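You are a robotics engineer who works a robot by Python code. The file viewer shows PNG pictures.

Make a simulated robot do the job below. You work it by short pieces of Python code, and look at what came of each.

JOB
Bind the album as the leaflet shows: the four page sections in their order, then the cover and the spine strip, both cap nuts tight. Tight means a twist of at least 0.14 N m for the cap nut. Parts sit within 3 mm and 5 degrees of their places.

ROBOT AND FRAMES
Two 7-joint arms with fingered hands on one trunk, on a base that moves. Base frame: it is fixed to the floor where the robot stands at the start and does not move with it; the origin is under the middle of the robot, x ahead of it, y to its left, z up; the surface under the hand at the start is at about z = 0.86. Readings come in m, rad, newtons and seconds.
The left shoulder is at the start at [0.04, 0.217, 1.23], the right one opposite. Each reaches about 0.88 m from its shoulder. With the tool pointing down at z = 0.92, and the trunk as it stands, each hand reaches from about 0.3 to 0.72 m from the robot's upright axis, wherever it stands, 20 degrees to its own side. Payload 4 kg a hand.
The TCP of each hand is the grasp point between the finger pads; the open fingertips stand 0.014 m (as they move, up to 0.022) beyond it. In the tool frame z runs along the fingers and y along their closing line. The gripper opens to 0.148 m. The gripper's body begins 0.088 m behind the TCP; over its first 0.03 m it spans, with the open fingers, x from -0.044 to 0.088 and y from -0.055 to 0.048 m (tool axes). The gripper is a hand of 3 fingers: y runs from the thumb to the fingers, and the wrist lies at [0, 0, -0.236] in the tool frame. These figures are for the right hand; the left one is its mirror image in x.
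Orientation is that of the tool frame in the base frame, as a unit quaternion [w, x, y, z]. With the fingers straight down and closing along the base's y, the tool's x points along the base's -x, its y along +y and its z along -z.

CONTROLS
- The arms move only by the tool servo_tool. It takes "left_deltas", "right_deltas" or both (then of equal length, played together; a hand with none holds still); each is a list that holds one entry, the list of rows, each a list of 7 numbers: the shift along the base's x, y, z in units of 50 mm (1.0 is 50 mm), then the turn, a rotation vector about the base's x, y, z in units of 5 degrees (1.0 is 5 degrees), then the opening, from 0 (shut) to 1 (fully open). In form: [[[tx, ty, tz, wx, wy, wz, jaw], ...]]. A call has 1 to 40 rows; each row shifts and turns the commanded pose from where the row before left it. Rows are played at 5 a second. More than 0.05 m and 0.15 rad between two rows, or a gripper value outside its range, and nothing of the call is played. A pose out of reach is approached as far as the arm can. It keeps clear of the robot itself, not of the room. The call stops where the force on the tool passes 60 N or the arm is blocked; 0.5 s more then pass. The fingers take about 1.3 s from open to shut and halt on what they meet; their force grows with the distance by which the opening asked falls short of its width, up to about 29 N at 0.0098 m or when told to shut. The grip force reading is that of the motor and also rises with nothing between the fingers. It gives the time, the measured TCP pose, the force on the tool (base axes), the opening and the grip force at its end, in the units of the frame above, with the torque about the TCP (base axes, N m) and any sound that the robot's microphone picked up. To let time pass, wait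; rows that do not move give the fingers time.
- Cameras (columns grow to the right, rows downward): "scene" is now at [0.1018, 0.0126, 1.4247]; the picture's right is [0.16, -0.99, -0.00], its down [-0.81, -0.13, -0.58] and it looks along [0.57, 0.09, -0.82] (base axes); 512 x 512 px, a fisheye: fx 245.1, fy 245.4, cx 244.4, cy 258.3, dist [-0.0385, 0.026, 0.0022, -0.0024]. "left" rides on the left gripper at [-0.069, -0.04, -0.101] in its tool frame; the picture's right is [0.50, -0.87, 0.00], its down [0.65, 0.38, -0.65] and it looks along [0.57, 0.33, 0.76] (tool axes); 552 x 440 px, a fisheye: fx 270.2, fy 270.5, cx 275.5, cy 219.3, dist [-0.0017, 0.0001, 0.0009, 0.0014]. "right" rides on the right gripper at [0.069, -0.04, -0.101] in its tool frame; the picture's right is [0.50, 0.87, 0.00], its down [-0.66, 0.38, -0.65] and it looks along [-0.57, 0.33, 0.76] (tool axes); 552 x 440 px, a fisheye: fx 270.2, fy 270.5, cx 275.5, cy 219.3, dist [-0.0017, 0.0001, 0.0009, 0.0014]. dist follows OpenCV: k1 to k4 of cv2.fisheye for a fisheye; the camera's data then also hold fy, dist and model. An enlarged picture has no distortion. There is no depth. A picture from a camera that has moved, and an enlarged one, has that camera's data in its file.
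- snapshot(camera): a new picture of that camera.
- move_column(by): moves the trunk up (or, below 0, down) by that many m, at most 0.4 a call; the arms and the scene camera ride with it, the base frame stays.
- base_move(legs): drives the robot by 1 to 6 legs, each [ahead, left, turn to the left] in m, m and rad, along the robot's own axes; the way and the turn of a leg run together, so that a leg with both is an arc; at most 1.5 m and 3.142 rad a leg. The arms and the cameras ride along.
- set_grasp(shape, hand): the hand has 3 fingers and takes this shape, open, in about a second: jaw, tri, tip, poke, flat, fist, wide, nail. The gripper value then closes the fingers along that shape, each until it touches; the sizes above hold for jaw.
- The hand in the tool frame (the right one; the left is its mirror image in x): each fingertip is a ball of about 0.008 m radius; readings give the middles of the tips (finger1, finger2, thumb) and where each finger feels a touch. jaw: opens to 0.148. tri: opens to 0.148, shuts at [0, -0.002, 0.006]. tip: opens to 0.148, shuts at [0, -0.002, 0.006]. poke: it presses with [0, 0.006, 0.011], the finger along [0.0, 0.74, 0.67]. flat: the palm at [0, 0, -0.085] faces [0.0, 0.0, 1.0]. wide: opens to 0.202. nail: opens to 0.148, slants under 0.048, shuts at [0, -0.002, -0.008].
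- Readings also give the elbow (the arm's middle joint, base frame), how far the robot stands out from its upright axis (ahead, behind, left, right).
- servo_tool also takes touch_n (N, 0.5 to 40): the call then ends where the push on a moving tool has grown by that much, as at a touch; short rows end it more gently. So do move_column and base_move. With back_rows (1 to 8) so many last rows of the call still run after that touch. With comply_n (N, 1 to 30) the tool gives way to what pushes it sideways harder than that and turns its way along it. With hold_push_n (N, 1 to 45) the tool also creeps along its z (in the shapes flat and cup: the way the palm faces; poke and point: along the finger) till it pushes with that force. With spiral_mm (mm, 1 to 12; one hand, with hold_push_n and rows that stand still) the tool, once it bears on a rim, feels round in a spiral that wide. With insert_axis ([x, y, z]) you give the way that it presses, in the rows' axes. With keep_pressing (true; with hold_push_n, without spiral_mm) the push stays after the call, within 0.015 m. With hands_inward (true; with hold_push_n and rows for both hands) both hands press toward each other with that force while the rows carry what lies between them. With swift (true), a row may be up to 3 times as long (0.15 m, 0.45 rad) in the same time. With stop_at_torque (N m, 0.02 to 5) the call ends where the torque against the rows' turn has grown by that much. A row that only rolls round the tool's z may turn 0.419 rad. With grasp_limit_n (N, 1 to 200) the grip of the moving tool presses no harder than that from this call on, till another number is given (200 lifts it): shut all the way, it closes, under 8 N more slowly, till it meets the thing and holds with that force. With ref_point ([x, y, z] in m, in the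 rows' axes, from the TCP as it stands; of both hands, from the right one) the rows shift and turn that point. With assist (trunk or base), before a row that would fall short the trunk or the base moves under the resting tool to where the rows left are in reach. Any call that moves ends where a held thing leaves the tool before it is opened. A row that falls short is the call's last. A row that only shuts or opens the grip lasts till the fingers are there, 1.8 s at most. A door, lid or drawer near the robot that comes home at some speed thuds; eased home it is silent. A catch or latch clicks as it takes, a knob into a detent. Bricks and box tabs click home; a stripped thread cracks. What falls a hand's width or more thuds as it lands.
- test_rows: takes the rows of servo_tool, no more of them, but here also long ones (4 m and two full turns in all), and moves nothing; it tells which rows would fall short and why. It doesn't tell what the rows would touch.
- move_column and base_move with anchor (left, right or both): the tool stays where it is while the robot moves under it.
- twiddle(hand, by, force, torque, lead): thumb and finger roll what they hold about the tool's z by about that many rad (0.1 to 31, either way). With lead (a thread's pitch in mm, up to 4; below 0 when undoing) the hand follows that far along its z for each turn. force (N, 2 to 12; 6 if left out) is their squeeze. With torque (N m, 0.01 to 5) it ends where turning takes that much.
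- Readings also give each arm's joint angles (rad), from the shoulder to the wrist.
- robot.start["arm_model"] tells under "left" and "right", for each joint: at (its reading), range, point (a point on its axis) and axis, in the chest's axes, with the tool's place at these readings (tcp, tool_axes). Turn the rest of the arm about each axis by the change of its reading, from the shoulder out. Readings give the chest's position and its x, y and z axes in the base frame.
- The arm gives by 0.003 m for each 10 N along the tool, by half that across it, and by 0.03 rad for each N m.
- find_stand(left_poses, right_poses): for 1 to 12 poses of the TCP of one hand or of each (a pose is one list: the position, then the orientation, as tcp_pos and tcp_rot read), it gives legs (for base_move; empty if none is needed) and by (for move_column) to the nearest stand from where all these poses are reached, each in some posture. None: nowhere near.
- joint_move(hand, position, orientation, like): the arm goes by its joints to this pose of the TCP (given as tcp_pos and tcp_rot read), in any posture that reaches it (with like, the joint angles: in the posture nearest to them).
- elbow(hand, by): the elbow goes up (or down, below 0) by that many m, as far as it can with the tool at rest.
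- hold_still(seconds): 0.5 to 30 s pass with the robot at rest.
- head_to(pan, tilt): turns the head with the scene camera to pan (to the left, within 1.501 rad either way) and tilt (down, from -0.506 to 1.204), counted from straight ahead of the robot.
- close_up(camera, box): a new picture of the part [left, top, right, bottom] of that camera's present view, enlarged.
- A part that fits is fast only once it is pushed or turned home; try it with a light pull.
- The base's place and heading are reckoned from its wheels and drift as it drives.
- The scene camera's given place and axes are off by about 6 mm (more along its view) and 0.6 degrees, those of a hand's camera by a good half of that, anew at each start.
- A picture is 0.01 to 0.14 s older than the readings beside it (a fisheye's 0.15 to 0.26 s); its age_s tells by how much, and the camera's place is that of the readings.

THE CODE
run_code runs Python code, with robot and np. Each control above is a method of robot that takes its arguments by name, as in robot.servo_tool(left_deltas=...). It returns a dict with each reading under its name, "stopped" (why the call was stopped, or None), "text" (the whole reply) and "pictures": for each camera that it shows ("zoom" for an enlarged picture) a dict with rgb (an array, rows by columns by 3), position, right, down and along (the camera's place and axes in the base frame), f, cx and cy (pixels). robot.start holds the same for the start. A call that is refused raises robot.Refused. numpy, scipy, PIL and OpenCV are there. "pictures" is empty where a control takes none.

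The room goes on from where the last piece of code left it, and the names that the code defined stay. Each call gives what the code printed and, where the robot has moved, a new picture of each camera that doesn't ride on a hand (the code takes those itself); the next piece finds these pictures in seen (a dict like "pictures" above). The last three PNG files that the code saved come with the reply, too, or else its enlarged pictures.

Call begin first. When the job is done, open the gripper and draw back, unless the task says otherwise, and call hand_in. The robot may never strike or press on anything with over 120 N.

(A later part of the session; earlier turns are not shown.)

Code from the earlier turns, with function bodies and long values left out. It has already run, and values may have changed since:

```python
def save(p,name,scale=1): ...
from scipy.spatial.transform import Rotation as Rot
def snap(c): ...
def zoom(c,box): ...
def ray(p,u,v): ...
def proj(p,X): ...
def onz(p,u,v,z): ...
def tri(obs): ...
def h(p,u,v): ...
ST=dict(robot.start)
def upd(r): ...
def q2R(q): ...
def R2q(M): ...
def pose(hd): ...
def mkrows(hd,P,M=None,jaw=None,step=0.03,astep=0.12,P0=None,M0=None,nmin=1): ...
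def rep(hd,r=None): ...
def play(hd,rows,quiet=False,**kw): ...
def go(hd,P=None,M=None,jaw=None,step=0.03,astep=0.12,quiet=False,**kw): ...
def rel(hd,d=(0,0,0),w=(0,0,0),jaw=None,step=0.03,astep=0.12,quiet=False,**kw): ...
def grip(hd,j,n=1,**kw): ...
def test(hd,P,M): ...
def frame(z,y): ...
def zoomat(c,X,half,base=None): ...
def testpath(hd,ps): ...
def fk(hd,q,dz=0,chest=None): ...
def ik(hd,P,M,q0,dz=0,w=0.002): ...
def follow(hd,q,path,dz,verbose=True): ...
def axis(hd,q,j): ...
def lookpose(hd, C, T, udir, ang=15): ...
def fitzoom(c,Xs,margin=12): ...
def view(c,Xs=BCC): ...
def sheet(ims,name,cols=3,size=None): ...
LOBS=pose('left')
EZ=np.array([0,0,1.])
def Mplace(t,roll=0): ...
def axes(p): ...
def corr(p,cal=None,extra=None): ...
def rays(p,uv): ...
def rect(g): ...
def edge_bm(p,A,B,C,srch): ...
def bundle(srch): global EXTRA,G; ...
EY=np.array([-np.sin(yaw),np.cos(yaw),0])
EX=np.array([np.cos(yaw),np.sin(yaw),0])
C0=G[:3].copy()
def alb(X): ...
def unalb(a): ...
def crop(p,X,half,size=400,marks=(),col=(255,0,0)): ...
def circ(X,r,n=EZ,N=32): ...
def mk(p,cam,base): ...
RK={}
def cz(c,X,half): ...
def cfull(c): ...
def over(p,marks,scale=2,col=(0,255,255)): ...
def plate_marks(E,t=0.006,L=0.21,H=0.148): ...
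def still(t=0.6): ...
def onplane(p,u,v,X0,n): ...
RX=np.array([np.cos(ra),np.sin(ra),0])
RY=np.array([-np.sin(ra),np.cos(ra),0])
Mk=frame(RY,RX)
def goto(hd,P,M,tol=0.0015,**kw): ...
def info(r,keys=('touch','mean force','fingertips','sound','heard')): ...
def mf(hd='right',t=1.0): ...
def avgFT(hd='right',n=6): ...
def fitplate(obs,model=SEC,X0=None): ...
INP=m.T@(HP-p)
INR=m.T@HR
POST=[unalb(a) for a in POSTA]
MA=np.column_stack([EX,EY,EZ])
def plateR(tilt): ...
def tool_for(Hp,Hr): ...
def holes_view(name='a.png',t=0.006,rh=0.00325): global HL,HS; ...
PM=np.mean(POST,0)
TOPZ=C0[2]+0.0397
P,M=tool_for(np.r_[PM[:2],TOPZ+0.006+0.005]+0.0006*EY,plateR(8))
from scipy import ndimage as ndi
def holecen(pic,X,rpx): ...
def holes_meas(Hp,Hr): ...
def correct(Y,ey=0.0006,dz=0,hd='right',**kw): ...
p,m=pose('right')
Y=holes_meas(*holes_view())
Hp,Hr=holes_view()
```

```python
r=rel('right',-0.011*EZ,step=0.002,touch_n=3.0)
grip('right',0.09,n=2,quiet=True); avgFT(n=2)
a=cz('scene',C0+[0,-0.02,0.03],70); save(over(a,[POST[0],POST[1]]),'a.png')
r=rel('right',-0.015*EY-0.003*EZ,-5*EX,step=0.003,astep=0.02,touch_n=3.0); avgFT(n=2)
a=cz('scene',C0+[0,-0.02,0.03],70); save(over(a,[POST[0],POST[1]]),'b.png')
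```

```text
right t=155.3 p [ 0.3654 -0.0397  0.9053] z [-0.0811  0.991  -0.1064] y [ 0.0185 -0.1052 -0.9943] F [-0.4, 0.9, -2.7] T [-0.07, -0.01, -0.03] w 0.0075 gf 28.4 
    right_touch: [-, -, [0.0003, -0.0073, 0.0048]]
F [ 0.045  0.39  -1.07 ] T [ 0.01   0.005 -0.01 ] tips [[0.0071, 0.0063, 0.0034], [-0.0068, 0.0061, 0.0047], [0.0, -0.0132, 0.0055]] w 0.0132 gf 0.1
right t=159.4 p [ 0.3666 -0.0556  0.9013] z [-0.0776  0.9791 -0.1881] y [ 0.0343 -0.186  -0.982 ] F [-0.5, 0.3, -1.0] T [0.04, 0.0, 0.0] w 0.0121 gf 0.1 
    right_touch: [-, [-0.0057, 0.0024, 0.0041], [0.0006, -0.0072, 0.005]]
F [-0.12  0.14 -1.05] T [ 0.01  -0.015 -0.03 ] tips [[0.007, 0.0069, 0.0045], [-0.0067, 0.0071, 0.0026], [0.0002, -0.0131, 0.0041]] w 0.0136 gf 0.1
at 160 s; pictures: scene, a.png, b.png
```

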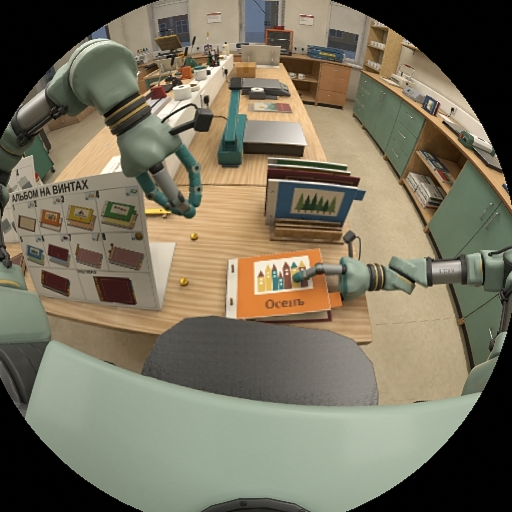

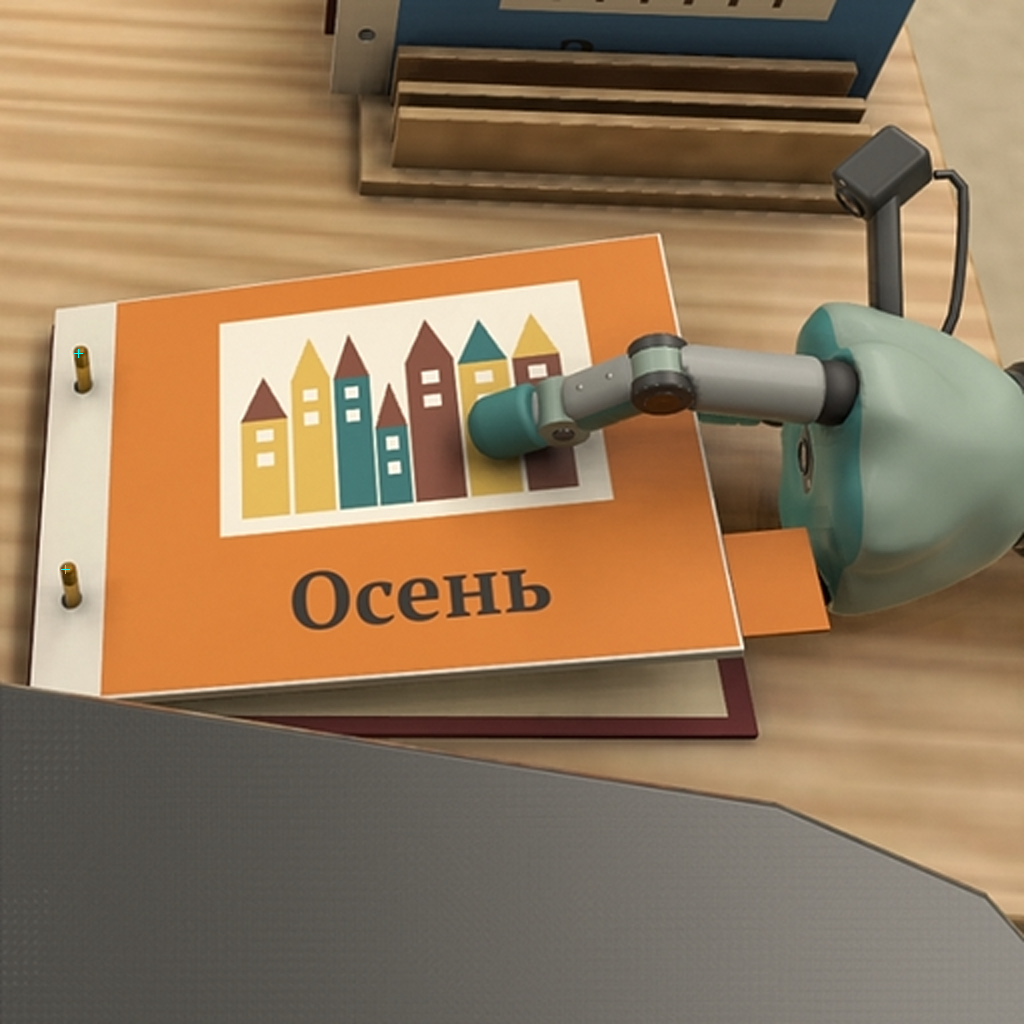

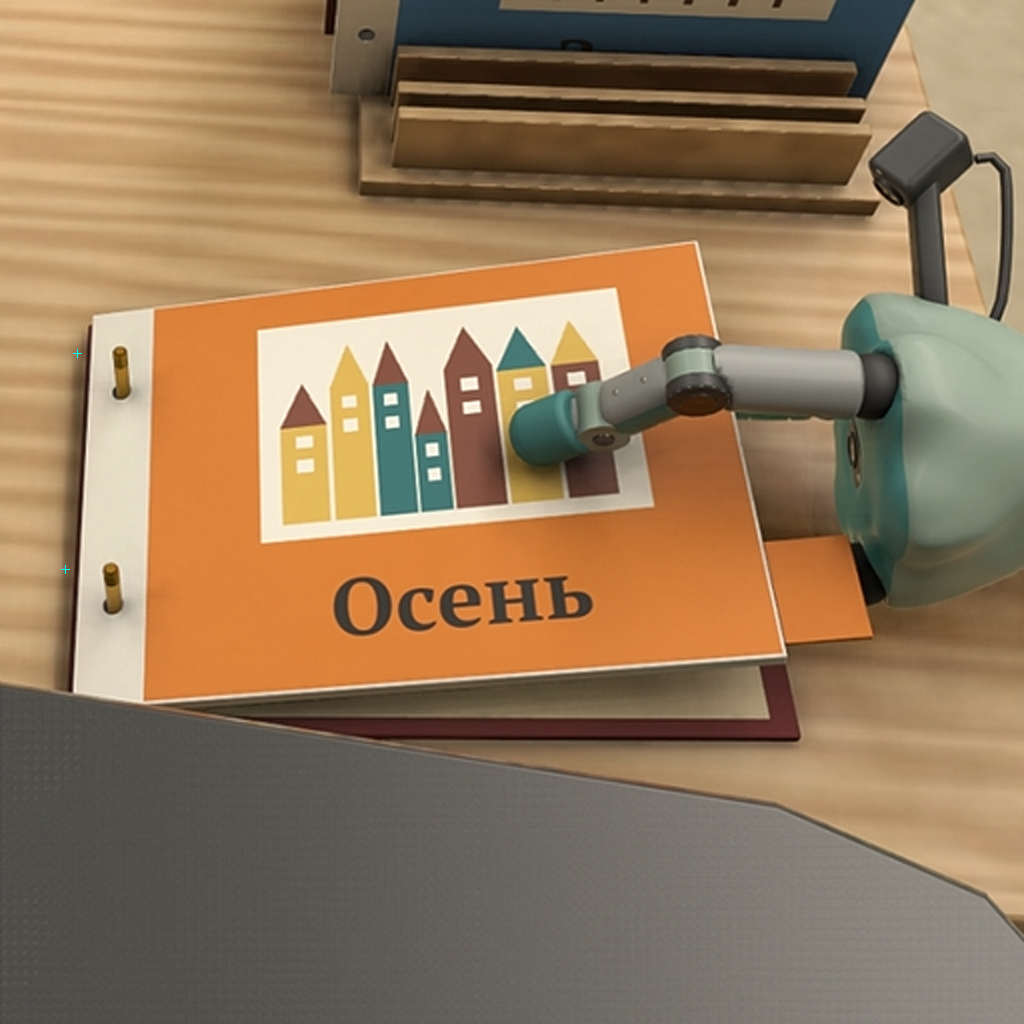

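```python
r=rel('right',0.015*EY,step=0.003,touch_n=3.0)
grip('right',0.17,n=2,quiet=True); avgFT(n=2)
a=cz('scene',C0+[0,-0.02,0.03],70); save(over(a,[POST[0],POST[1]]),'a.png')
r=rel('right',-0.008*EY,step=0.003,touch_n=3.0); avgFT(n=2)
a=cz('scene',C0+[0,-0.02,0.03],70); save(over(a,[POST[0],POST[1]]),'b.png')
```

```text
right t=161.8 p [ 0.364  -0.0432  0.9001] z [-0.0776  0.9791 -0.1881] y [ 0.0343 -0.186  -0.982 ] F [0.7, -0.6, -0.9] T [0.02, 0.03, 0.02] w 0.0131 gf 0.1 
    right_touch: [[0.0048, 0.0023, 0.0057], [-0.0048, 0.0018, 0.0034], [0.0004, -0.0057, 0.0042]]
F [ 0.415 -0.44  -0.995] T [ 0.     0.    -0.015] tips [[0.0172, 0.0101, 0.0063], [-0.0167, 0.0094, 0.0057], [0.0005, -0.0197, 0.0058]] w 0.0247 gf 0.1
right t=165.1 p [ 0.3665 -0.0487  0.9025] z [-0.0776  0.9791 -0.1881] y [ 0.0343 -0.186  -0.982 ] F [1.1, 0.1, -1.4] T [-0.01, 0.0, -0.03] w 0.0252 gf 0.1 
    right_touch: [[0.0181, 0.0026, 0.0055], [-0.0182, 0.0034, 0.0057], -]
F [ 0.055  0.33  -0.98 ] T [0.   0.01 0.02] tips [[0.0183, 0.0104, 0.0061], [-0.0181, 0.0103, 0.0052], [0.0005, -0.0197, 0.0058]] w 0.0263 gf 0.2
at 166 s; pictures: scene, a.png, b.png
```

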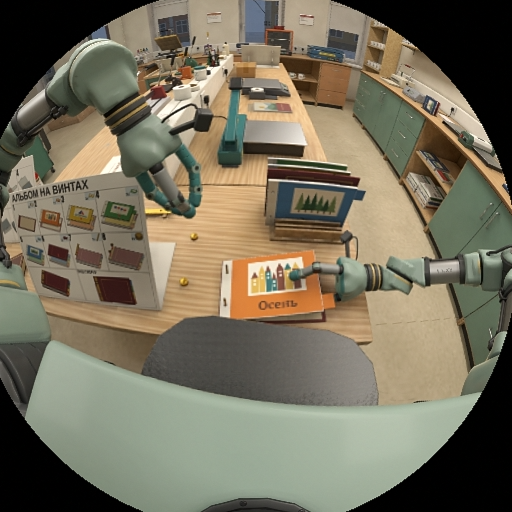

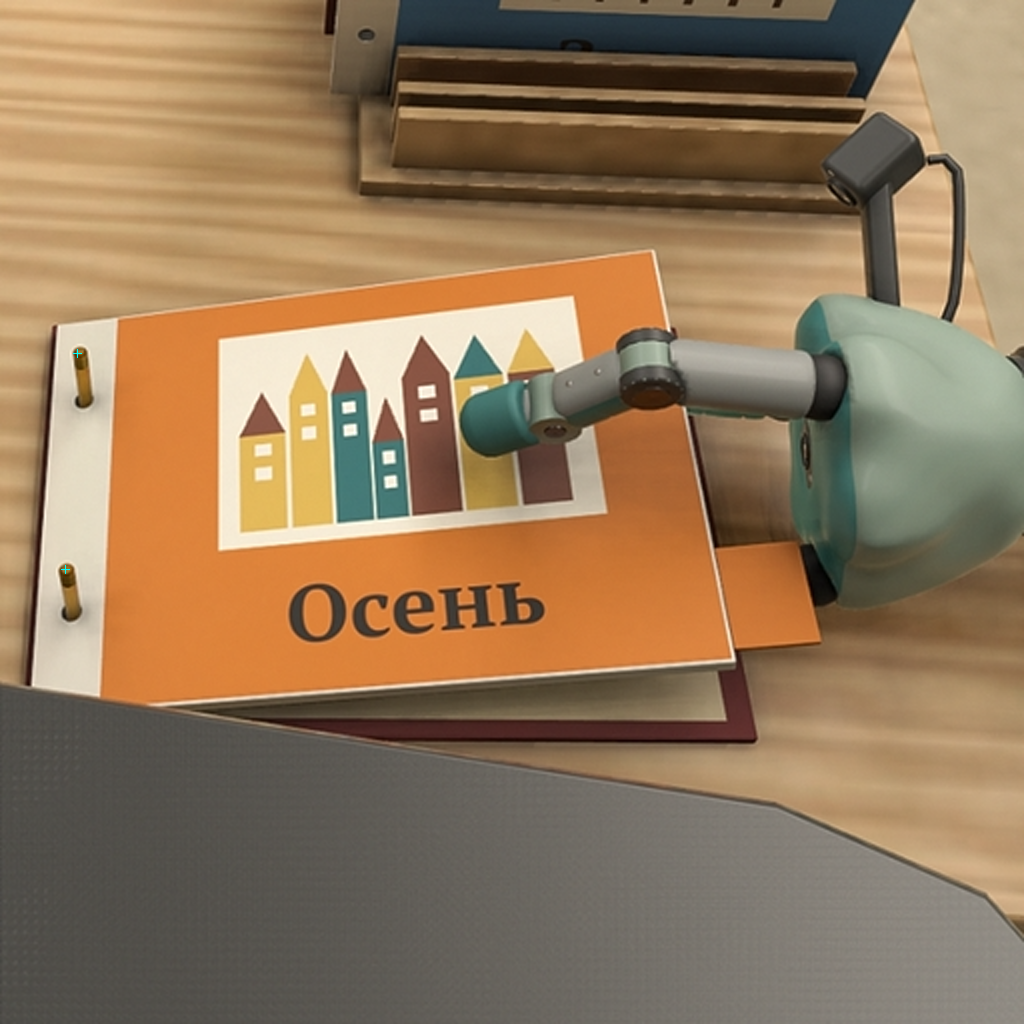

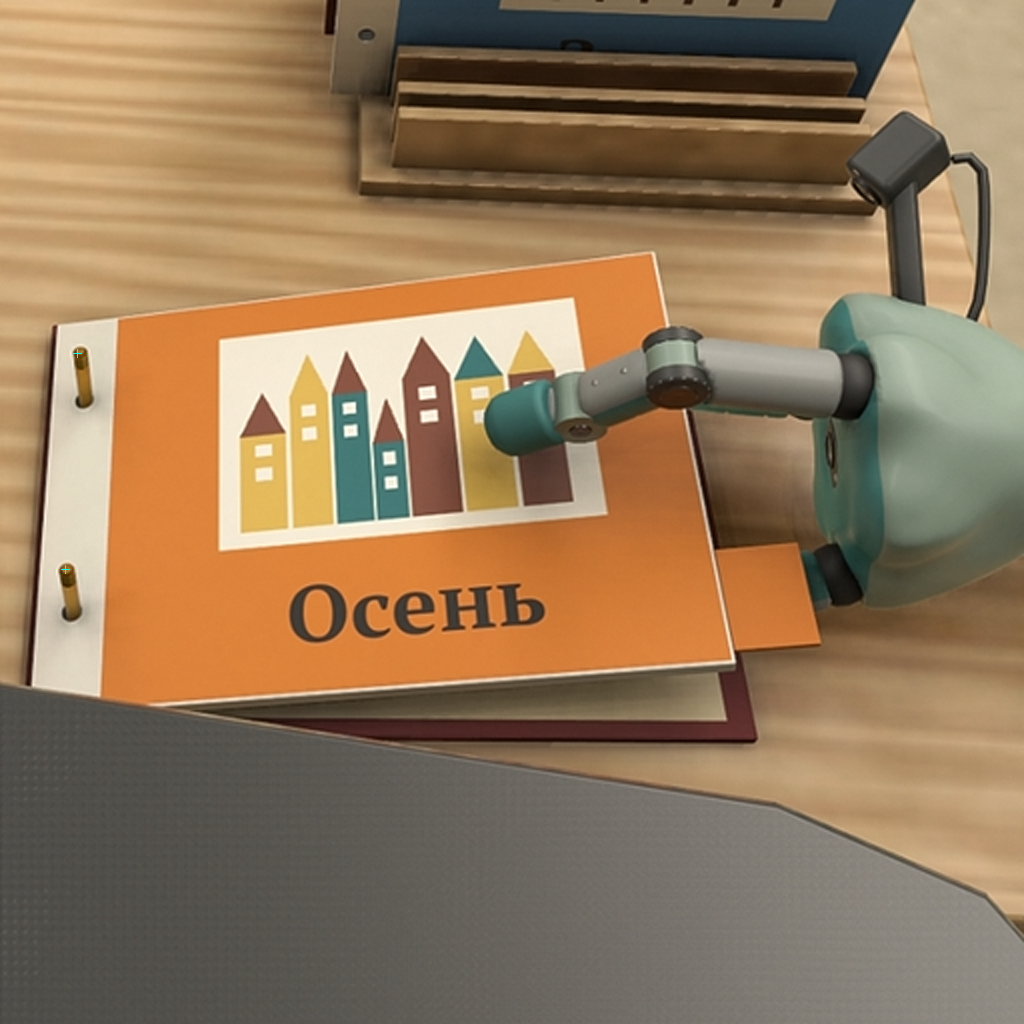

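```python
r=rel('right',-0.028*EY-0.007*EZ,-9*EX,step=0.003,astep=0.02,touch_n=3.0)
if not r['stopped']: r=rel('right',-0.012*EY-0.005*EZ,-4*EX,step=0.003,astep=0.02,touch_n=3.0)
a=cz('scene',C0+[0,-0.02,0.03],70); save(over(a,[POST[0],POST[1]]),'a.png')
if not r['stopped']: r=rel('right',-0.04*EY,step=0.003,touch_n=3.0)
avgFT(n=2)
a=cz('scene',C0+[0,-0.02,0.03],70); save(over(a,[POST[0],POST[1]]),'b.png')
```

```text
right t=168.4 p [ 0.3695 -0.076   0.893 ] z [-0.0712  0.9367 -0.3428] y [ 0.0599 -0.339  -0.9389] F [0.1, 0.6, -1.4] T [0.02, 0.03, 0.02] w 0.026 gf 0.0 
    right_touch: [[0.017, 0.0029, 0.004], -, -]
right t=169.8 p [ 0.3714 -0.0871  0.8897] z [-0.0663  0.9123 -0.4042] y [ 0.0688 -0.3999 -0.914 ] F [0.5, 0.4, -0.1] T [0.0, 0.0, 0.01] w 0.0259 gf 0.1 
    right_touch: [[0.0182, 0.0036, 0.0033], -, -]
right t=173.2 p [ 0.3777 -0.1278  0.8892] z [-0.0663  0.9116 -0.4057] y [ 0.0689 -0.4015 -0.9133] F [-0.5, -0.1, -0.7] T [-0.03, 0.03, -0.01] w 0.0264 gf 0.1 
F [-0.34  -0.4    0.005] T [0.015 0.02  0.025] tips [[0.0181, 0.0101, 0.0057], [-0.0185, 0.0099, 0.0059], [0.0005, -0.0197, 0.0058]] w 0.0264 gf 0.1
at 174 s; pictures: scene, a.png, b.png
```

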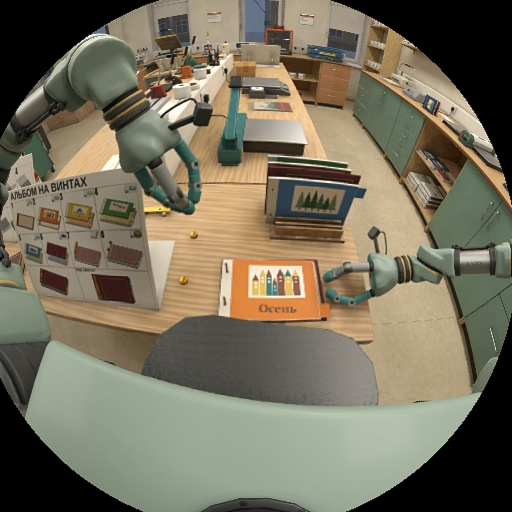

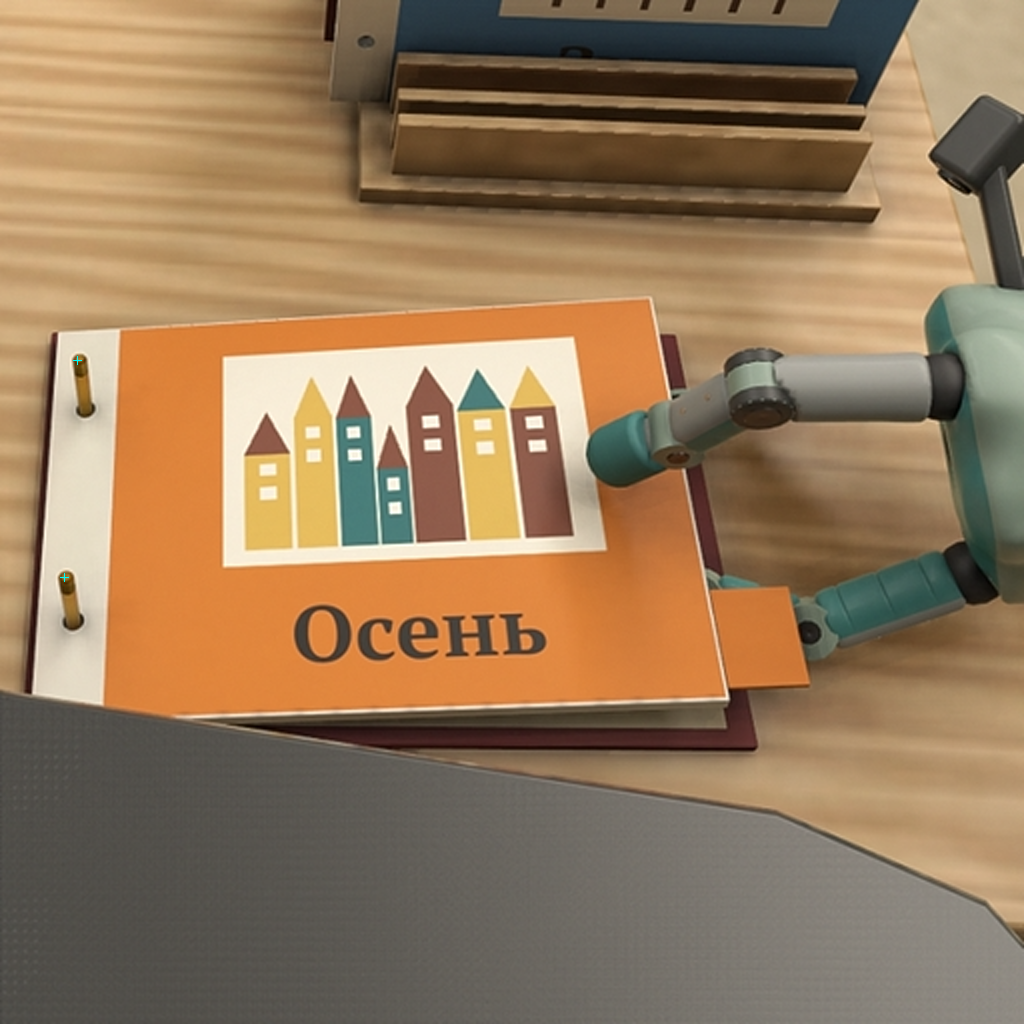

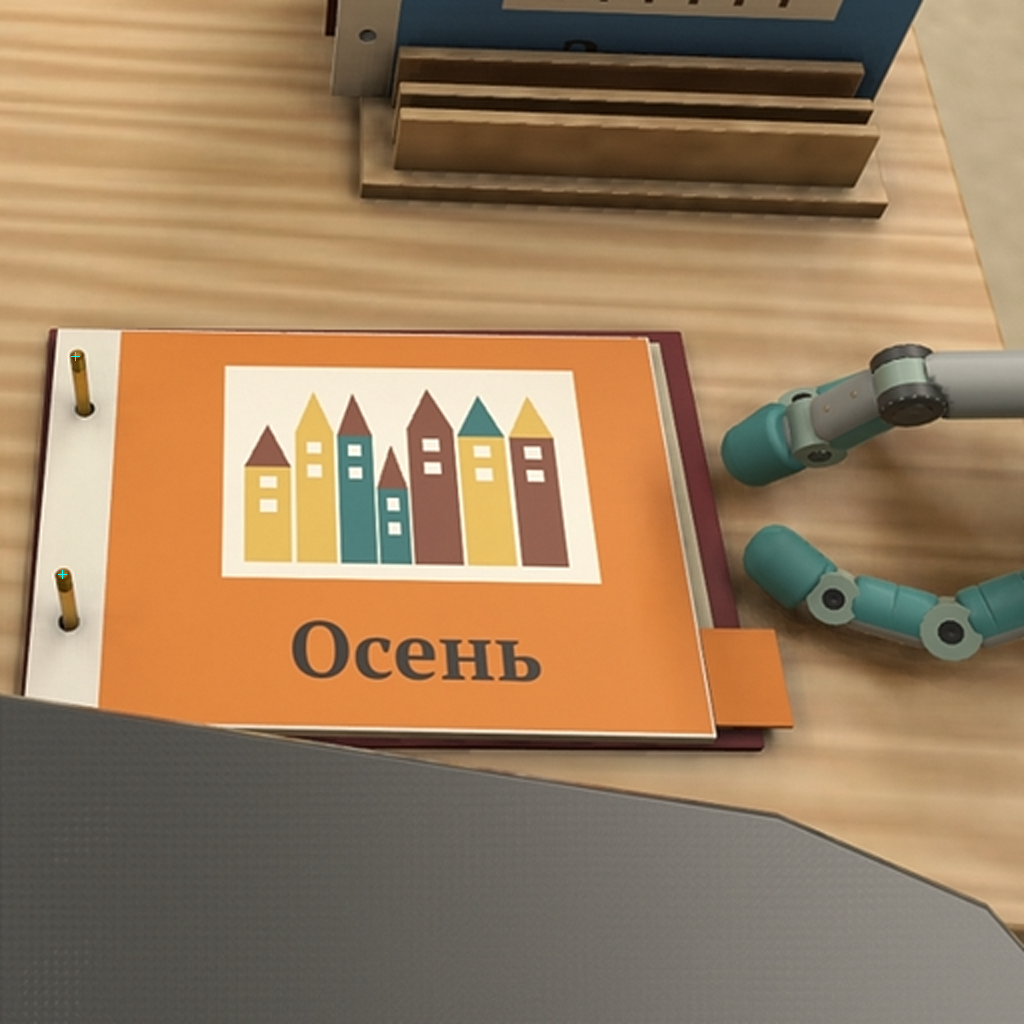

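```python
rel('right',-0.03*EY+0.06*EZ,quiet=True)
go('right',[0.36,-0.33,0.97],Mplace(15,0),jaw=0.9)
go('right',[0.36,-0.36,0.97],Mplace(10,-60)); still()
G1=cfull('right'); save(over(G1,[]),'a.png')
go('right',[0.30,-0.36,0.93],Mplace(10,-75)); still()
G2=cfull('right'); save(over(G2,[]),'b.png')
print(ST['stands out'])
```

```text
right t=178.1 p [ 0.3584 -0.3306  0.9712] z [-0.1529  0.9543 -0.2566] y [ 0.0483 -0.2521 -0.9665] F [-1.1, 1.1, -0.2] T [0.0, 0.01, 0.02] w 0.1336 gf 0.1 
right t=180.5 p [ 0.3614 -0.3595  0.9695] z [-0.1577  0.9727 -0.1703] y [ 0.8668  0.0538 -0.4958] F [-0.3, 0.0, -0.1] T [-0.01, 0.01, 0.03] w 0.1336 gf 0.0 
right t=182.2 p [ 0.3012 -0.3593  0.9297] z [-0.1517  0.9728 -0.1753] y [ 0.9618  0.1044 -0.253 ] F [-0.7, -1.2, 1.2] T [0.0, 0.03, -0.03] w 0.1336 gf 0.0 
[0.423, 0.276, 0.552, 0.653]
at 183 s; pictures: scene, a.png, b.png
```

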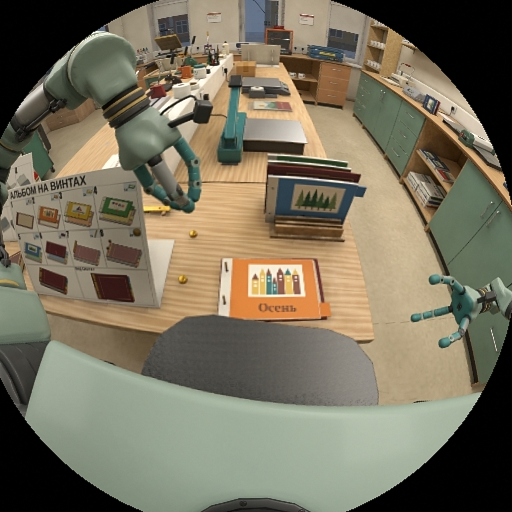

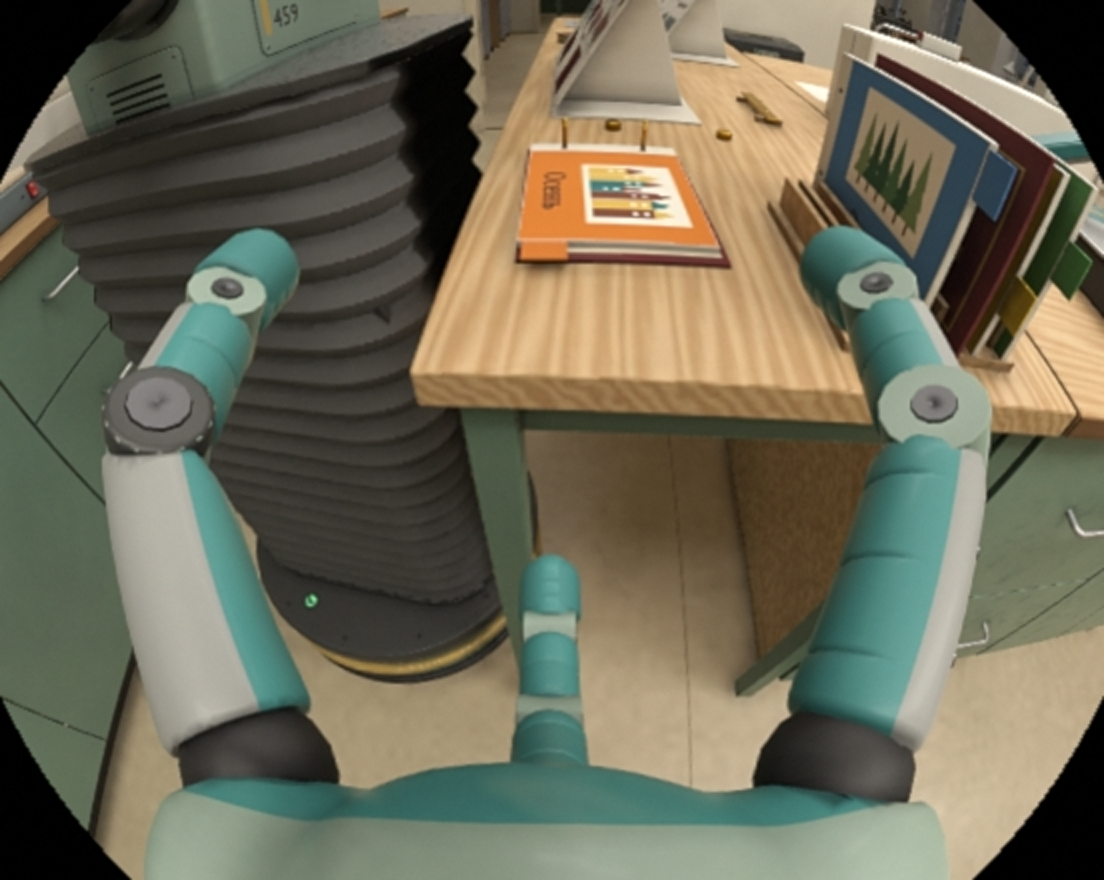

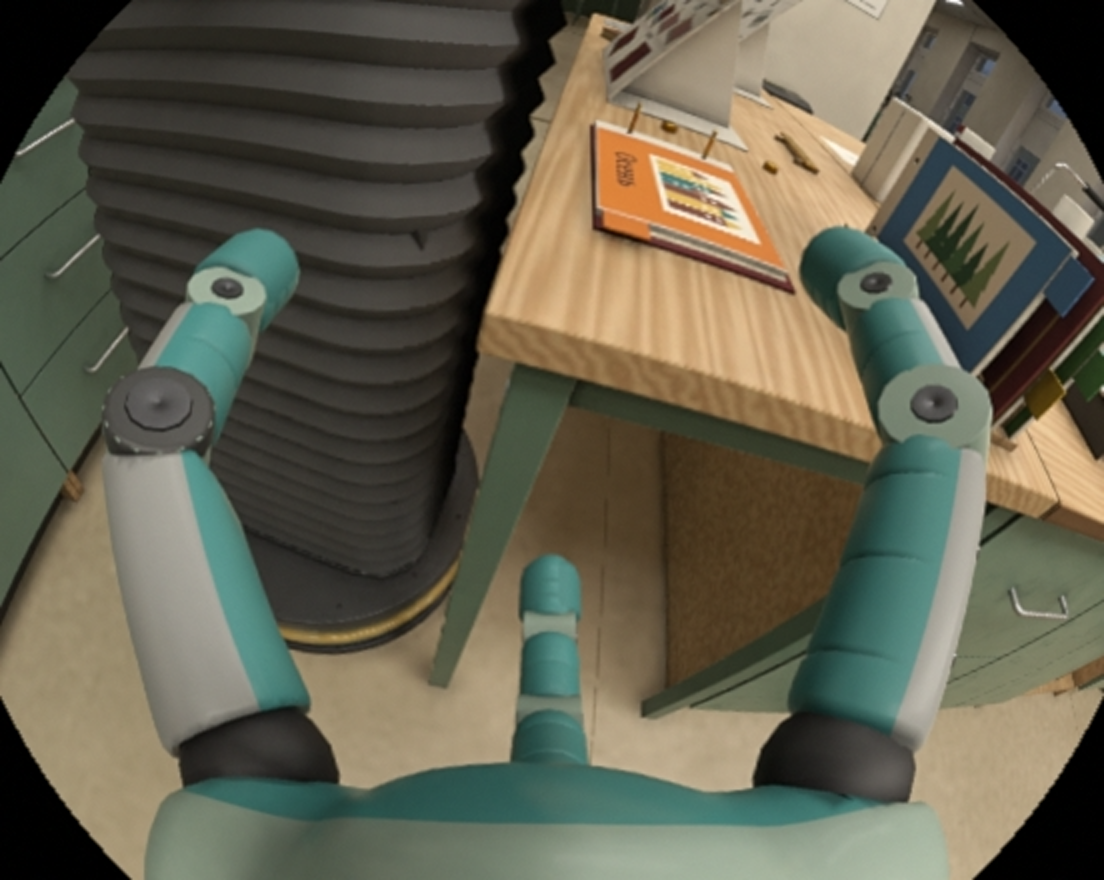

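```python
print('corner',tri([h(G1,411,373),h(G2,484,314)]))
print('leg top',tri([h(G1,461,408),h(G2,514,364)]),tri([h(G1,521,411),h(G2,575,381)]))
print('foot',onz(*h(G2,431,685),0),onz(*h(G2,447,688),0))
SS=cfull('scene')
for uv in [(180,326),(200,316),(212,315),(312,324),(340,330),(358,342),(373,360),(160,338),(143,365)]:
    X,e=tri([(SS,*uv),h(G1,470,17)]); print(uv,X,np.round(e,3),onz(SS,*uv,1.03))
print(tri([(SS,373,338),h(G2,484,314)]))
print(ST['robot x, y, heading'],ST['chest position'])
```

```text
corner (array([ 0.2606, -0.2409,  0.8565]), [0.0007989161043738647, 0.0007987577043156425])
leg top (array([ 0.2812, -0.2272,  0.8167]), [0.001962628256758744, 0.0019625326496542296]) (array([ 0.3175, -0.2174,  0.8096]), [0.0024170431505161983, 0.0024169430354626727])
foot [ 0.2835 -0.2268  0.    ] [ 0.3136 -0.2229  0.    ]
(180, 326) [0.1993 0.1298 1.0035] [0.003 0.003] [0.1889 0.1196 1.03  ]
(200, 316) [0.2135 0.1005 1.0087] [0.003 0.003] [0.2087 0.096  1.03  ]
(212, 315) [0.2182 0.0835 1.0103] [0.002 0.002] [0.2132 0.0802 1.03  ]
(312, 324) [ 0.2411 -0.0535  1.0183] [0.016 0.016] [ 0.2197 -0.0547  1.03  ]
(340, 330) [ 0.2437 -0.0932  1.0208] [0.025 0.025] [ 0.2145 -0.0954  1.03  ]
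(358, 342) [ 0.2383 -0.1177  1.0227] [0.038 0.038] [ 0.1987 -0.1228  1.03  ]
(373, 360) [ 0.2262 -0.1345  1.0263] [0.054 0.054] [ 0.1734 -0.1463  1.03  ]
(160, 338) [0.1826 0.1604 0.9978] [0.01 0.01] [0.1658 0.1426 1.03  ]
(143, 365) [0.1544 0.1853 0.9916] [0.03 0.03] [0.1231 0.1555 1.03  ]
(array([ 0.2627, -0.2393,  0.8572]), [0.0026834659384397837, 0.00268333130362352])
[0.0038, -0.0011, -0.001] [0.004, -0.0018, 1.1429]
at 183 s; pictures: none, as the robot has not moved
```

```python
def with_stand(x,y,th,zc,fn):
    old=(ST['chest axes'],ST['chest position'])
    ST['chest axes']=Rot.from_rotvec([0,0,np.radians(th)]).as_matrix().T.tolist(); ST['chest position']=[x,y,zc]
    try: fn()
    finally: ST['chest axes'],ST['chest position']=old
gr=RK['gr_TR']+0.007*RX; gr[2]=0.9435
def ev():
    path=[(gr-0.08*RY,Mk),(gr+0.01*RY,Mk),(gr+0.07*EZ,Mk),([0.39,-0.12,1.005],Mplace(0,-90)),([0.38,-0.10,0.985],Mplace(0,0)),([0.365,-0.04,0.915],Mplace(6)),([0.378,-0.13,0.90],Mplace(24))]
    q,e=ik('right',path[0][0],Mk,np.array([1.3,0.6,-1.6,0.7,-2.6,-1.8,0.3]),w=0.0005); print('  ',np.round(q,2),e)
    follow('right',q,path[1:],0)
    q,e=ik('left',*LOBS,np.array(ST['left_joint angles']),w=0.0005); print('   left',np.round(q,2),e,fk('left',q)[2][3])
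for st in [(-0.025,-0.22,30,1.11),(-0.025,-0.25,20,1.09),(-0.01,-0.33,25,1.12)]:
    print(st); with_stand(*st,ev)
```

```text
(-0.025, -0.22, 30, 1.11)
   [ 1.21  0.98 -1.55  0.79 -2.53 -1.63  0.15] 2.0154318297283505e-06
   [ 0.667 -0.154  0.944] [ 1.25  0.9  -1.58  0.94 -2.62 -1.34  0.02] 0.0000 [ 0.453  -0.5032  1.0319] ax6 [ 0.22  0.45 -0.87]
   [ 0.669 -0.164  1.014] [ 1.39  0.98 -1.6   1.05 -2.68 -1.28  0.13] 0.0000 [ 0.451  -0.5267  1.0693] ax6 [ 0.3   0.41 -0.86]
   [ 0.39  -0.12   1.005] [ 1.08  1.28 -1.41  2.28 -2.76 -0.27 -0.56] 0.0001 [ 0.3886 -0.6255  1.0523] ax6 [-0.25  0.63 -0.73]
   [ 0.38  -0.1    0.985] [ 1.24  1.21 -1.67  2.28 -2.23 -0.28  0.43] 0.0000 [ 0.4077 -0.6024  1.0577] ax6 [-0.56  0.75 -0.36]
   [ 0.365 -0.04   0.915] [ 0.94  0.99 -1.42  2.19 -2.26  0.    0.2 ] 0.0000 [ 0.4188 -0.5471  0.9824] ax6 [-0.62  0.75 -0.22]
   [ 0.378 -0.13   0.9  ] [ 1.38  1.24 -1.81  2.32 -1.56  0.2  -0.47] 0.0003 [ 0.4048 -0.6102  1.0762] ax6 [-0.5   0.85  0.16]
   left [ 2.02  0.49 -1.71  1.25 -1.57  2.07 -3.  ] 0.005489437033735493 [0.0868 0.2635 1.2531]
(-0.025, -0.25, 20, 1.09)
   [ 1.31  0.62 -1.56  0.51 -2.56 -1.73  0.28] 9.385478452457112e-07
   [ 0.667 -0.154  0.944] [ 1.33  0.53 -1.6   0.64 -2.64 -1.45  0.15] 0.0000 [ 0.4373 -0.4809  1.0124] ax6 [ 0.25  0.45 -0.86]
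   [ 0.669 -0.164  1.014] [ 1.45  0.61 -1.62  0.79 -2.68 -1.36  0.22] 0.0000 [ 0.4397 -0.5096  1.0537] ax6 [ 0.31  0.44 -0.84]
   [ 0.39  -0.12   1.005] [ 1.33  0.96 -1.57  2.15 -2.86 -0.23 -0.39] 0.0000 [ 0.3922 -0.6284  1.0352] ax6 [-0.23  0.55 -0.8 ]
   [ 0.38  -0.1    0.985] [ 1.41  0.89 -1.74  2.14 -2.2  -0.24  0.49] 0.0000 [ 0.4064 -0.6055  1.0451] ax6 [-0.65  0.64 -0.41]
   [ 0.365 -0.04   0.915] [ 1.2   0.7  -1.62  2.05 -2.27 -0.02  0.33] 0.0000 [ 0.4159 -0.5471  0.9837] ax6 [-0.71  0.62 -0.33]
   [ 0.378 -0.13   0.9  ] [ 1.46  0.92 -1.78  2.19 -1.54  0.27 -0.41] 0.0003 [ 0.4031 -0.6148  1.0584] ax6 [-0.66  0.74  0.11]
   left [ 2.14  0.75 -1.83  1.34 -1.57  2.11 -3.  ] 0.008694877437283869 [0.0867 0.2614 1.2421]
(-0.01, -0.33, 25, 1.12)
   [ 1.26  0.71 -1.58  0.81 -2.64 -1.36  0.04] 2.977041801789711e-06
   [ 0.667 -0.154  0.944] [ 1.28  0.55 -1.59  0.78 -2.68 -1.2  -0.02] 0.0000 [ 0.4664 -0.531   1.0266] ax6 [ 0.15  0.48 -0.87]
   [ 0.669 -0.164  1.014] [ 1.4   0.65 -1.62  0.95 -2.72 -1.1   0.05] 0.0000 [ 0.4723 -0.5606  1.0689] ax6 [ 0.21  0.46 -0.86]
   [ 0.39  -0.12   1.005] [ 1.15  0.82 -1.44  2.13 -2.86  0.   -0.61] 0.0000 [ 0.4426 -0.6316  1.0147] ax6 [-0.34  0.62 -0.71]
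   [ 0.38  -0.1    0.985] [ 1.03  0.75 -1.34  2.11 -2.13  0.08  0.11] 0.0000 [ 0.4357 -0.6115  0.9787] ax6 [-0.69  0.72 -0.09]
   [ 0.365 -0.04   0.915] [ 0.93  0.55 -1.34  1.95 -2.27  0.21  0.06] 0.0000 [ 0.4255 -0.5498  0.9335] ax6 [-0.7   0.71 -0.1 ]
   [ 0.378 -0.13   0.9  ] [ 1.13  0.79 -1.46  2.15 -2.19  0.49  0.01] 0.0000 [ 0.4436 -0.6201  1.0057] ax6 [-0.71  0.67 -0.21]
   left [ 2.11  0.77 -1.89  1.34 -1.57  1.95 -3.  ] 0.03962443105945382 [0.0528 0.1967 1.259 ]
at 183 s; pictures: none, as the robot has not moved
```

```python
for st in [(-0.03,-0.12,40,1.11),(-0.03,-0.10,35,1.08),(-0.03,-0.12,0,1.14),(-0.03,-0.12,40,1.22)]:
    print(st); with_stand(*st,ev)
```

```text
(-0.03, -0.12, 40, 1.11)
   [ 1.03  1.29 -1.53  0.68 -2.21 -2.02  0.26] 1.2316526415118832e-06
   [ 0.667 -0.154  0.944] [ 1.11  1.3  -1.56  1.01 -2.43 -1.58  0.02] 0.0000 [ 0.4442 -0.4542  1.0549] ax6 [ 0.3   0.4  -0.87]
   [ 0.669 -0.164  1.014] [ 1.25  1.39 -1.53  1.1  -2.55 -1.52  0.17] 0.0000 [ 0.4335 -0.4761  1.0826] ax6 [ 0.4   0.33 -0.85]
   [ 0.39  -0.12   1.005] [ 1.22  1.83 -1.74  2.32 -2.58 -0.73 -0.58] 0.0000 [ 0.3205 -0.5803  1.1273] ax6 [-0.15  0.67 -0.72]
   [ 0.38  -0.1    0.985] [ 0.96  1.75 -1.6   2.34 -2.4  -0.69  0.71] 0.0000 [ 0.3486 -0.562   1.1294] ax6 [-0.31  0.77 -0.56]
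   [ 0.365 -0.04   0.915] [ 0.92  1.51 -1.63  2.34 -2.2  -0.41  0.25] 0.0000 [ 0.4008 -0.515   1.0766] ax6 [-0.47  0.84 -0.27]
   [ 0.378 -0.13   0.9  ] [ 0.54  1.81 -1.24  2.37 -2.86 -0.39  0.95] 0.0000 [ 0.3512 -0.5555  1.1665] ax6 [-0.34  0.41 -0.85]
   left [ 1.98  0.15 -1.61  1.18 -1.52  2.   -2.87] 6.386485700750284e-06 [0.0985 0.3012 1.258 ]
(-0.03, -0.1, 35, 1.08)
   [ 1.15  1.19 -1.48  0.58 -2.3  -2.1   0.42] 2.5593609898623116e-06
   [ 0.667 -0.154  0.944] [ 1.21  1.22 -1.53  0.96 -2.52 -1.61  0.16] 0.0000 [ 0.4319 -0.4473  1.0275] ax6 [ 0.36  0.37 -0.86]
   [ 0.669 -0.164  1.014] [ 1.36  1.29 -1.52  1.03 -2.61 -1.58  0.31] 0.0000 [ 0.4245 -0.4643  1.0552] ax6 [ 0.47  0.31 -0.82]
   [ 0.39  -0.12   1.005] [ 1.31  1.78 -1.66  2.3  -2.73 -0.74 -0.31] 0.0000 [ 0.2928 -0.5826  1.0902] ax6 [-0.02  0.57 -0.82]
   [ 0.38  -0.1    0.985] [ 1.04  1.72 -1.51  2.33 -2.59 -0.67  1.  ] 0.0000 [ 0.3159 -0.5692  1.0944] ax6 [-0.2   0.65 -0.73]
   [ 0.365 -0.04   0.915] [ 0.98  1.49 -1.55  2.35 -2.55 -0.35  0.67] 0.0000 [ 0.37   -0.5266  1.049 ] ax6 [-0.42  0.69 -0.59]
   [ 0.378 -0.13   0.9  ] [ 0.23  1.85 -0.85  2.35 -2.86 -0.47  1.08] 0.0000 [ 0.328  -0.5503  1.163 ] ax6 [-0.3   0.31 -0.9 ]
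   left [ 2.03  0.23 -1.58  1.25 -1.5   2.02 -2.77] 5.603283749640808e-06 [0.1097 0.3252 1.2441]
(-0.03, -0.12, 0, 1.14)
   [ 1.29  0.29 -1.55  0.19 -2.59 -1.87  0.32] 0.06001539533789169
   [ 0.667 -0.154  0.944] [ 1.29  0.16 -1.56  0.19 -2.63 -1.76  0.27] 0.0462 [ 0.3555 -0.365   1.0401] ax6 [ 0.26  0.44 -0.86]
   [ 0.669 -0.164  1.014] [ 1.38  0.17 -1.52  0.19 -2.63 -1.83  0.4 ] 0.0370 [ 0.3631 -0.371   1.0745] ax6 [ 0.36  0.47 -0.81]
   [ 0.39  -0.12   1.005] [ 1.35  0.79 -1.71  1.83 -2.86 -0.8  -0.17] 0.0000 [ 0.2748 -0.5758  1.0769] ax6 [-0.23  0.47 -0.85]
   [ 0.38  -0.1    0.985] [ 1.54  0.69 -2.07  1.85 -2.42 -0.81  0.97] 0.0000 [ 0.3021 -0.5494  1.119 ] ax6 [-0.56  0.42 -0.71]
   [ 0.365 -0.04   0.915] [ 1.43  0.53 -2.06  1.81 -2.46 -0.6   0.81] 0.0000 [ 0.3269 -0.5004  1.0813] ax6 [-0.66  0.33 -0.67]
   [ 0.378 -0.13   0.9  ] [ 1.76  0.61 -2.39  1.88 -2.59 -0.59  0.98] 0.0000 [ 0.3139 -0.5292  1.1794] ax6 [-0.5   0.09 -0.86]
   left [ 2.04  1.12 -1.6   1.93 -1.62  1.96 -2.35] 1.55615662786199e-06 [0.1698 0.4117 1.2261]
(-0.03, -0.12, 40, 1.22)
   [ 0.78  1.   -1.34  0.19 -2.06 -2.34  0.37] 0.012777297676547932
   [ 0.667 -0.154  0.944] [ 0.85  1.05 -1.45  0.59 -2.27 -1.87  0.03] 0.0000 [ 0.4516 -0.3925  1.0863] ax6 [ 0.3   0.4  -0.87]
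   [ 0.669 -0.164  1.014] [ 0.96  1.23 -1.47  0.87 -2.38 -1.69  0.02] 0.0000 [ 0.4465 -0.4403  1.1385] ax6 [ 0.29  0.4  -0.87]
   [ 0.39  -0.12   1.005] [ 0.75  1.61 -1.67  2.13 -2.3  -0.93 -1.04] 0.0000 [ 0.3778 -0.5391  1.2073] ax6 [-0.38  0.81 -0.44]
   [ 0.38  -0.1    0.985] [ 0.75  1.53 -1.7   2.13 -2.25 -0.88  0.41] 0.0000 [ 0.3906 -0.5253  1.1858] ax6 [-0.42  0.84 -0.35]
   [ 0.365 -0.04   0.915] [ 0.7   1.31 -1.68  2.07 -2.15 -0.64  0.14] 0.0000 [ 0.4167 -0.4794  1.1257] ax6 [-0.49  0.86 -0.17]
   [ 0.378 -0.13   0.9  ] [ 0.77  1.58 -1.73  2.16 -2.61 -0.42  0.49] 0.0000 [ 0.383  -0.5337  1.1977] ax6 [-0.5   0.64 -0.58]
   left [ 1.8   0.2  -1.63  1.37 -1.56  1.77 -2.7 ] 4.353460946962702e-06 [0.101  0.329  1.3022]
at 183 s; pictures: none, as the robot has not moved
```

```python
print('cabinet behind',onz(*h(G2,75,497),0))
goto('right',np.array([0.47,-0.33,1.0]),Mk,jaw=0.14)
r=upd(robot.base_move(legs=[[-0.034,0,0],[0,-0.12,0]],anchor='both')); print(r['stopped'],ST['robot x, y, heading']); rep('left');rep('right')
if not r['stopped']:
    r=upd(robot.base_move(legs=[[0,0,0.698]],anchor='both')); print(r['text'])
r=upd(robot.head_to(pan=-0.45,tilt=0.9))
```

```text
cabinet behind [-0.6361 -0.1769  0.    ]
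right t=184.7 p [ 0.4702 -0.3305  1.0003] z [-0.1018  0.9948  0.004 ] y [0.9948 0.1018 0.0002] F [-0.6, -0.3, 0.1] T [-0.01, 0.01, 0.01] w 0.024 gf 0.0 
None [-0.0342, -0.1198, 0.003]
left t=188.8 p [0.3566 0.1513 1.097 ] z [-0.0244 -0.3528 -0.9354] y [ 0.8576  0.4734 -0.2009] F [0.3, -0.2, 0.1] T [0.02, -0.03, 0.0] w 0.0082 gf 0.0 
right t=188.8 p [ 0.47   -0.3253  0.9984] z [-0.0989  0.9951  0.0049] y [0.9951 0.0989 0.0012] F [0.2, 0.5, 0.3] T [-0.01, 0.01, 0.01] w 0.0209 gf 0.0 
time_s: 195.0
left_tcp_pos: [0.3568, 0.1536, 1.0964]
left_tcp_rot: [0.079, 0.484, 0.856, -0.164]
left_force: [0.1, 0.3, 0.3]
left_wrist_torque: [0.01, 0.0, 0.02]
left_width: 0.0082
left_finger_force: 0.1
left_shape: jaw
left_fingertips: [[-0.01, 0.0059, 0.006], [0.0106, 0.0053, 0.0059], [0.0003, -0.0122, 0.0059]]
left_joint angles: [1.904, 0.182, -1.567, 1.285, -1.557, 1.93, -2.773]
left_elbow: [0.0947, 0.3221, 1.2676]
right_tcp_pos: [0.47, -0.3237, 0.9979]
right_tcp_rot: [0.527, -0.471, -0.525, -0.475]
right_force: [0.2, 0.9, -0.4]
right_wrist_torque: [0.0, 0.03, -0.03]
right_width: 0.0209
right_finger_force: 0.1
right_shape: jaw
right_fingertips: [[0.0164, 0.009, 0.006], [-0.0165, 0.0096, 0.0051], [-0.0003, -0.0178, 0.0063]]
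right_joint angles: [1.518, 2.016, -2.058, 1.63, -2.534, -1.672, -0.047]
right_elbow: [0.2564, -0.6027, 1.1417]
trunk travel left (down, up): [-0.32, 0.186]
robot x, y, heading: [-0.0344, -0.115, 0.698]
stands out: [0.584, 0.276, 0.314, 0.742]
chest position: [-0.0296, -0.1185, 1.1493]
chest axes: [[0.7623, 0.6473, -0.0028], [-0.6473, 0.7623, 0.0024], [0.0037, 0.0, 1.0]]
head pan, tilt: [0.157, 0.949]
at 196 s; pictures: scene
```

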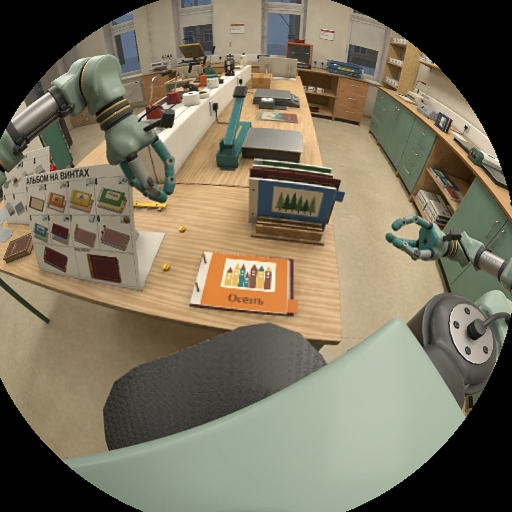

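```python
LOBS=(np.array([0.350,0.143,1.097]),LOBS[1])
goto('left',*LOBS)
goto('right',np.array([0.60,-0.275,1.0]),Mk,jaw=0.3); still()
K1=cz('right',RK['ye_TR']+0.04*RY-0.02*EZ,110); K2=cz('scene',RK['co_TR']+0.1*RY-0.03*EZ,56)
mk_=[RK[k] for k in RK if k[:2] in('bl','co','ye','gr')]
save(over(K1,mk_),'a.png'); save(over(K2,mk_),'b.png')
def post_view(name='c.png',half=(40,30)):
    global HL,HS
    still(); HL=cz('left',np.mean(POST,0),52); HS=cz('scene',np.mean(POST,0),36); ims=[]
    for pic,hf in((HL,half[0]),(HS,half[1])):
        for P_ in POST:
            T_=np.r_[P_[:2],TOPZ]; ims.append(crop(pic,T_,hf,500,[T_],(0,255,255)))
    sheet(ims,name,2,500)
def uncrop(pic,X,half,u,v,size=500):
    c=proj(pic,X); return (pic,*(c+(np.array([u%size,v%size])-size/2)*2*half/size))
post_view(half=(70,50))
```

```text
left t=197.6 p [0.3485 0.1424 1.0975] z [-0.0292 -0.3569 -0.9337] y [ 0.8575  0.471  -0.2069] F [0.5, 0.5, 0.1] T [0.0, 0.0, -0.01] w 0.0082 gf 0.1 
right t=200.1 p [ 0.6004 -0.276   0.9998] z [-0.1058  0.9944 -0.004 ] y [ 0.9944  0.1058 -0.0002] F [-0.9, 0.0, -0.2] T [-0.01, -0.06, 0.01] w 0.0445 gf 0.1
at 201 s; pictures: scene, a.png, b.png, c.png
```

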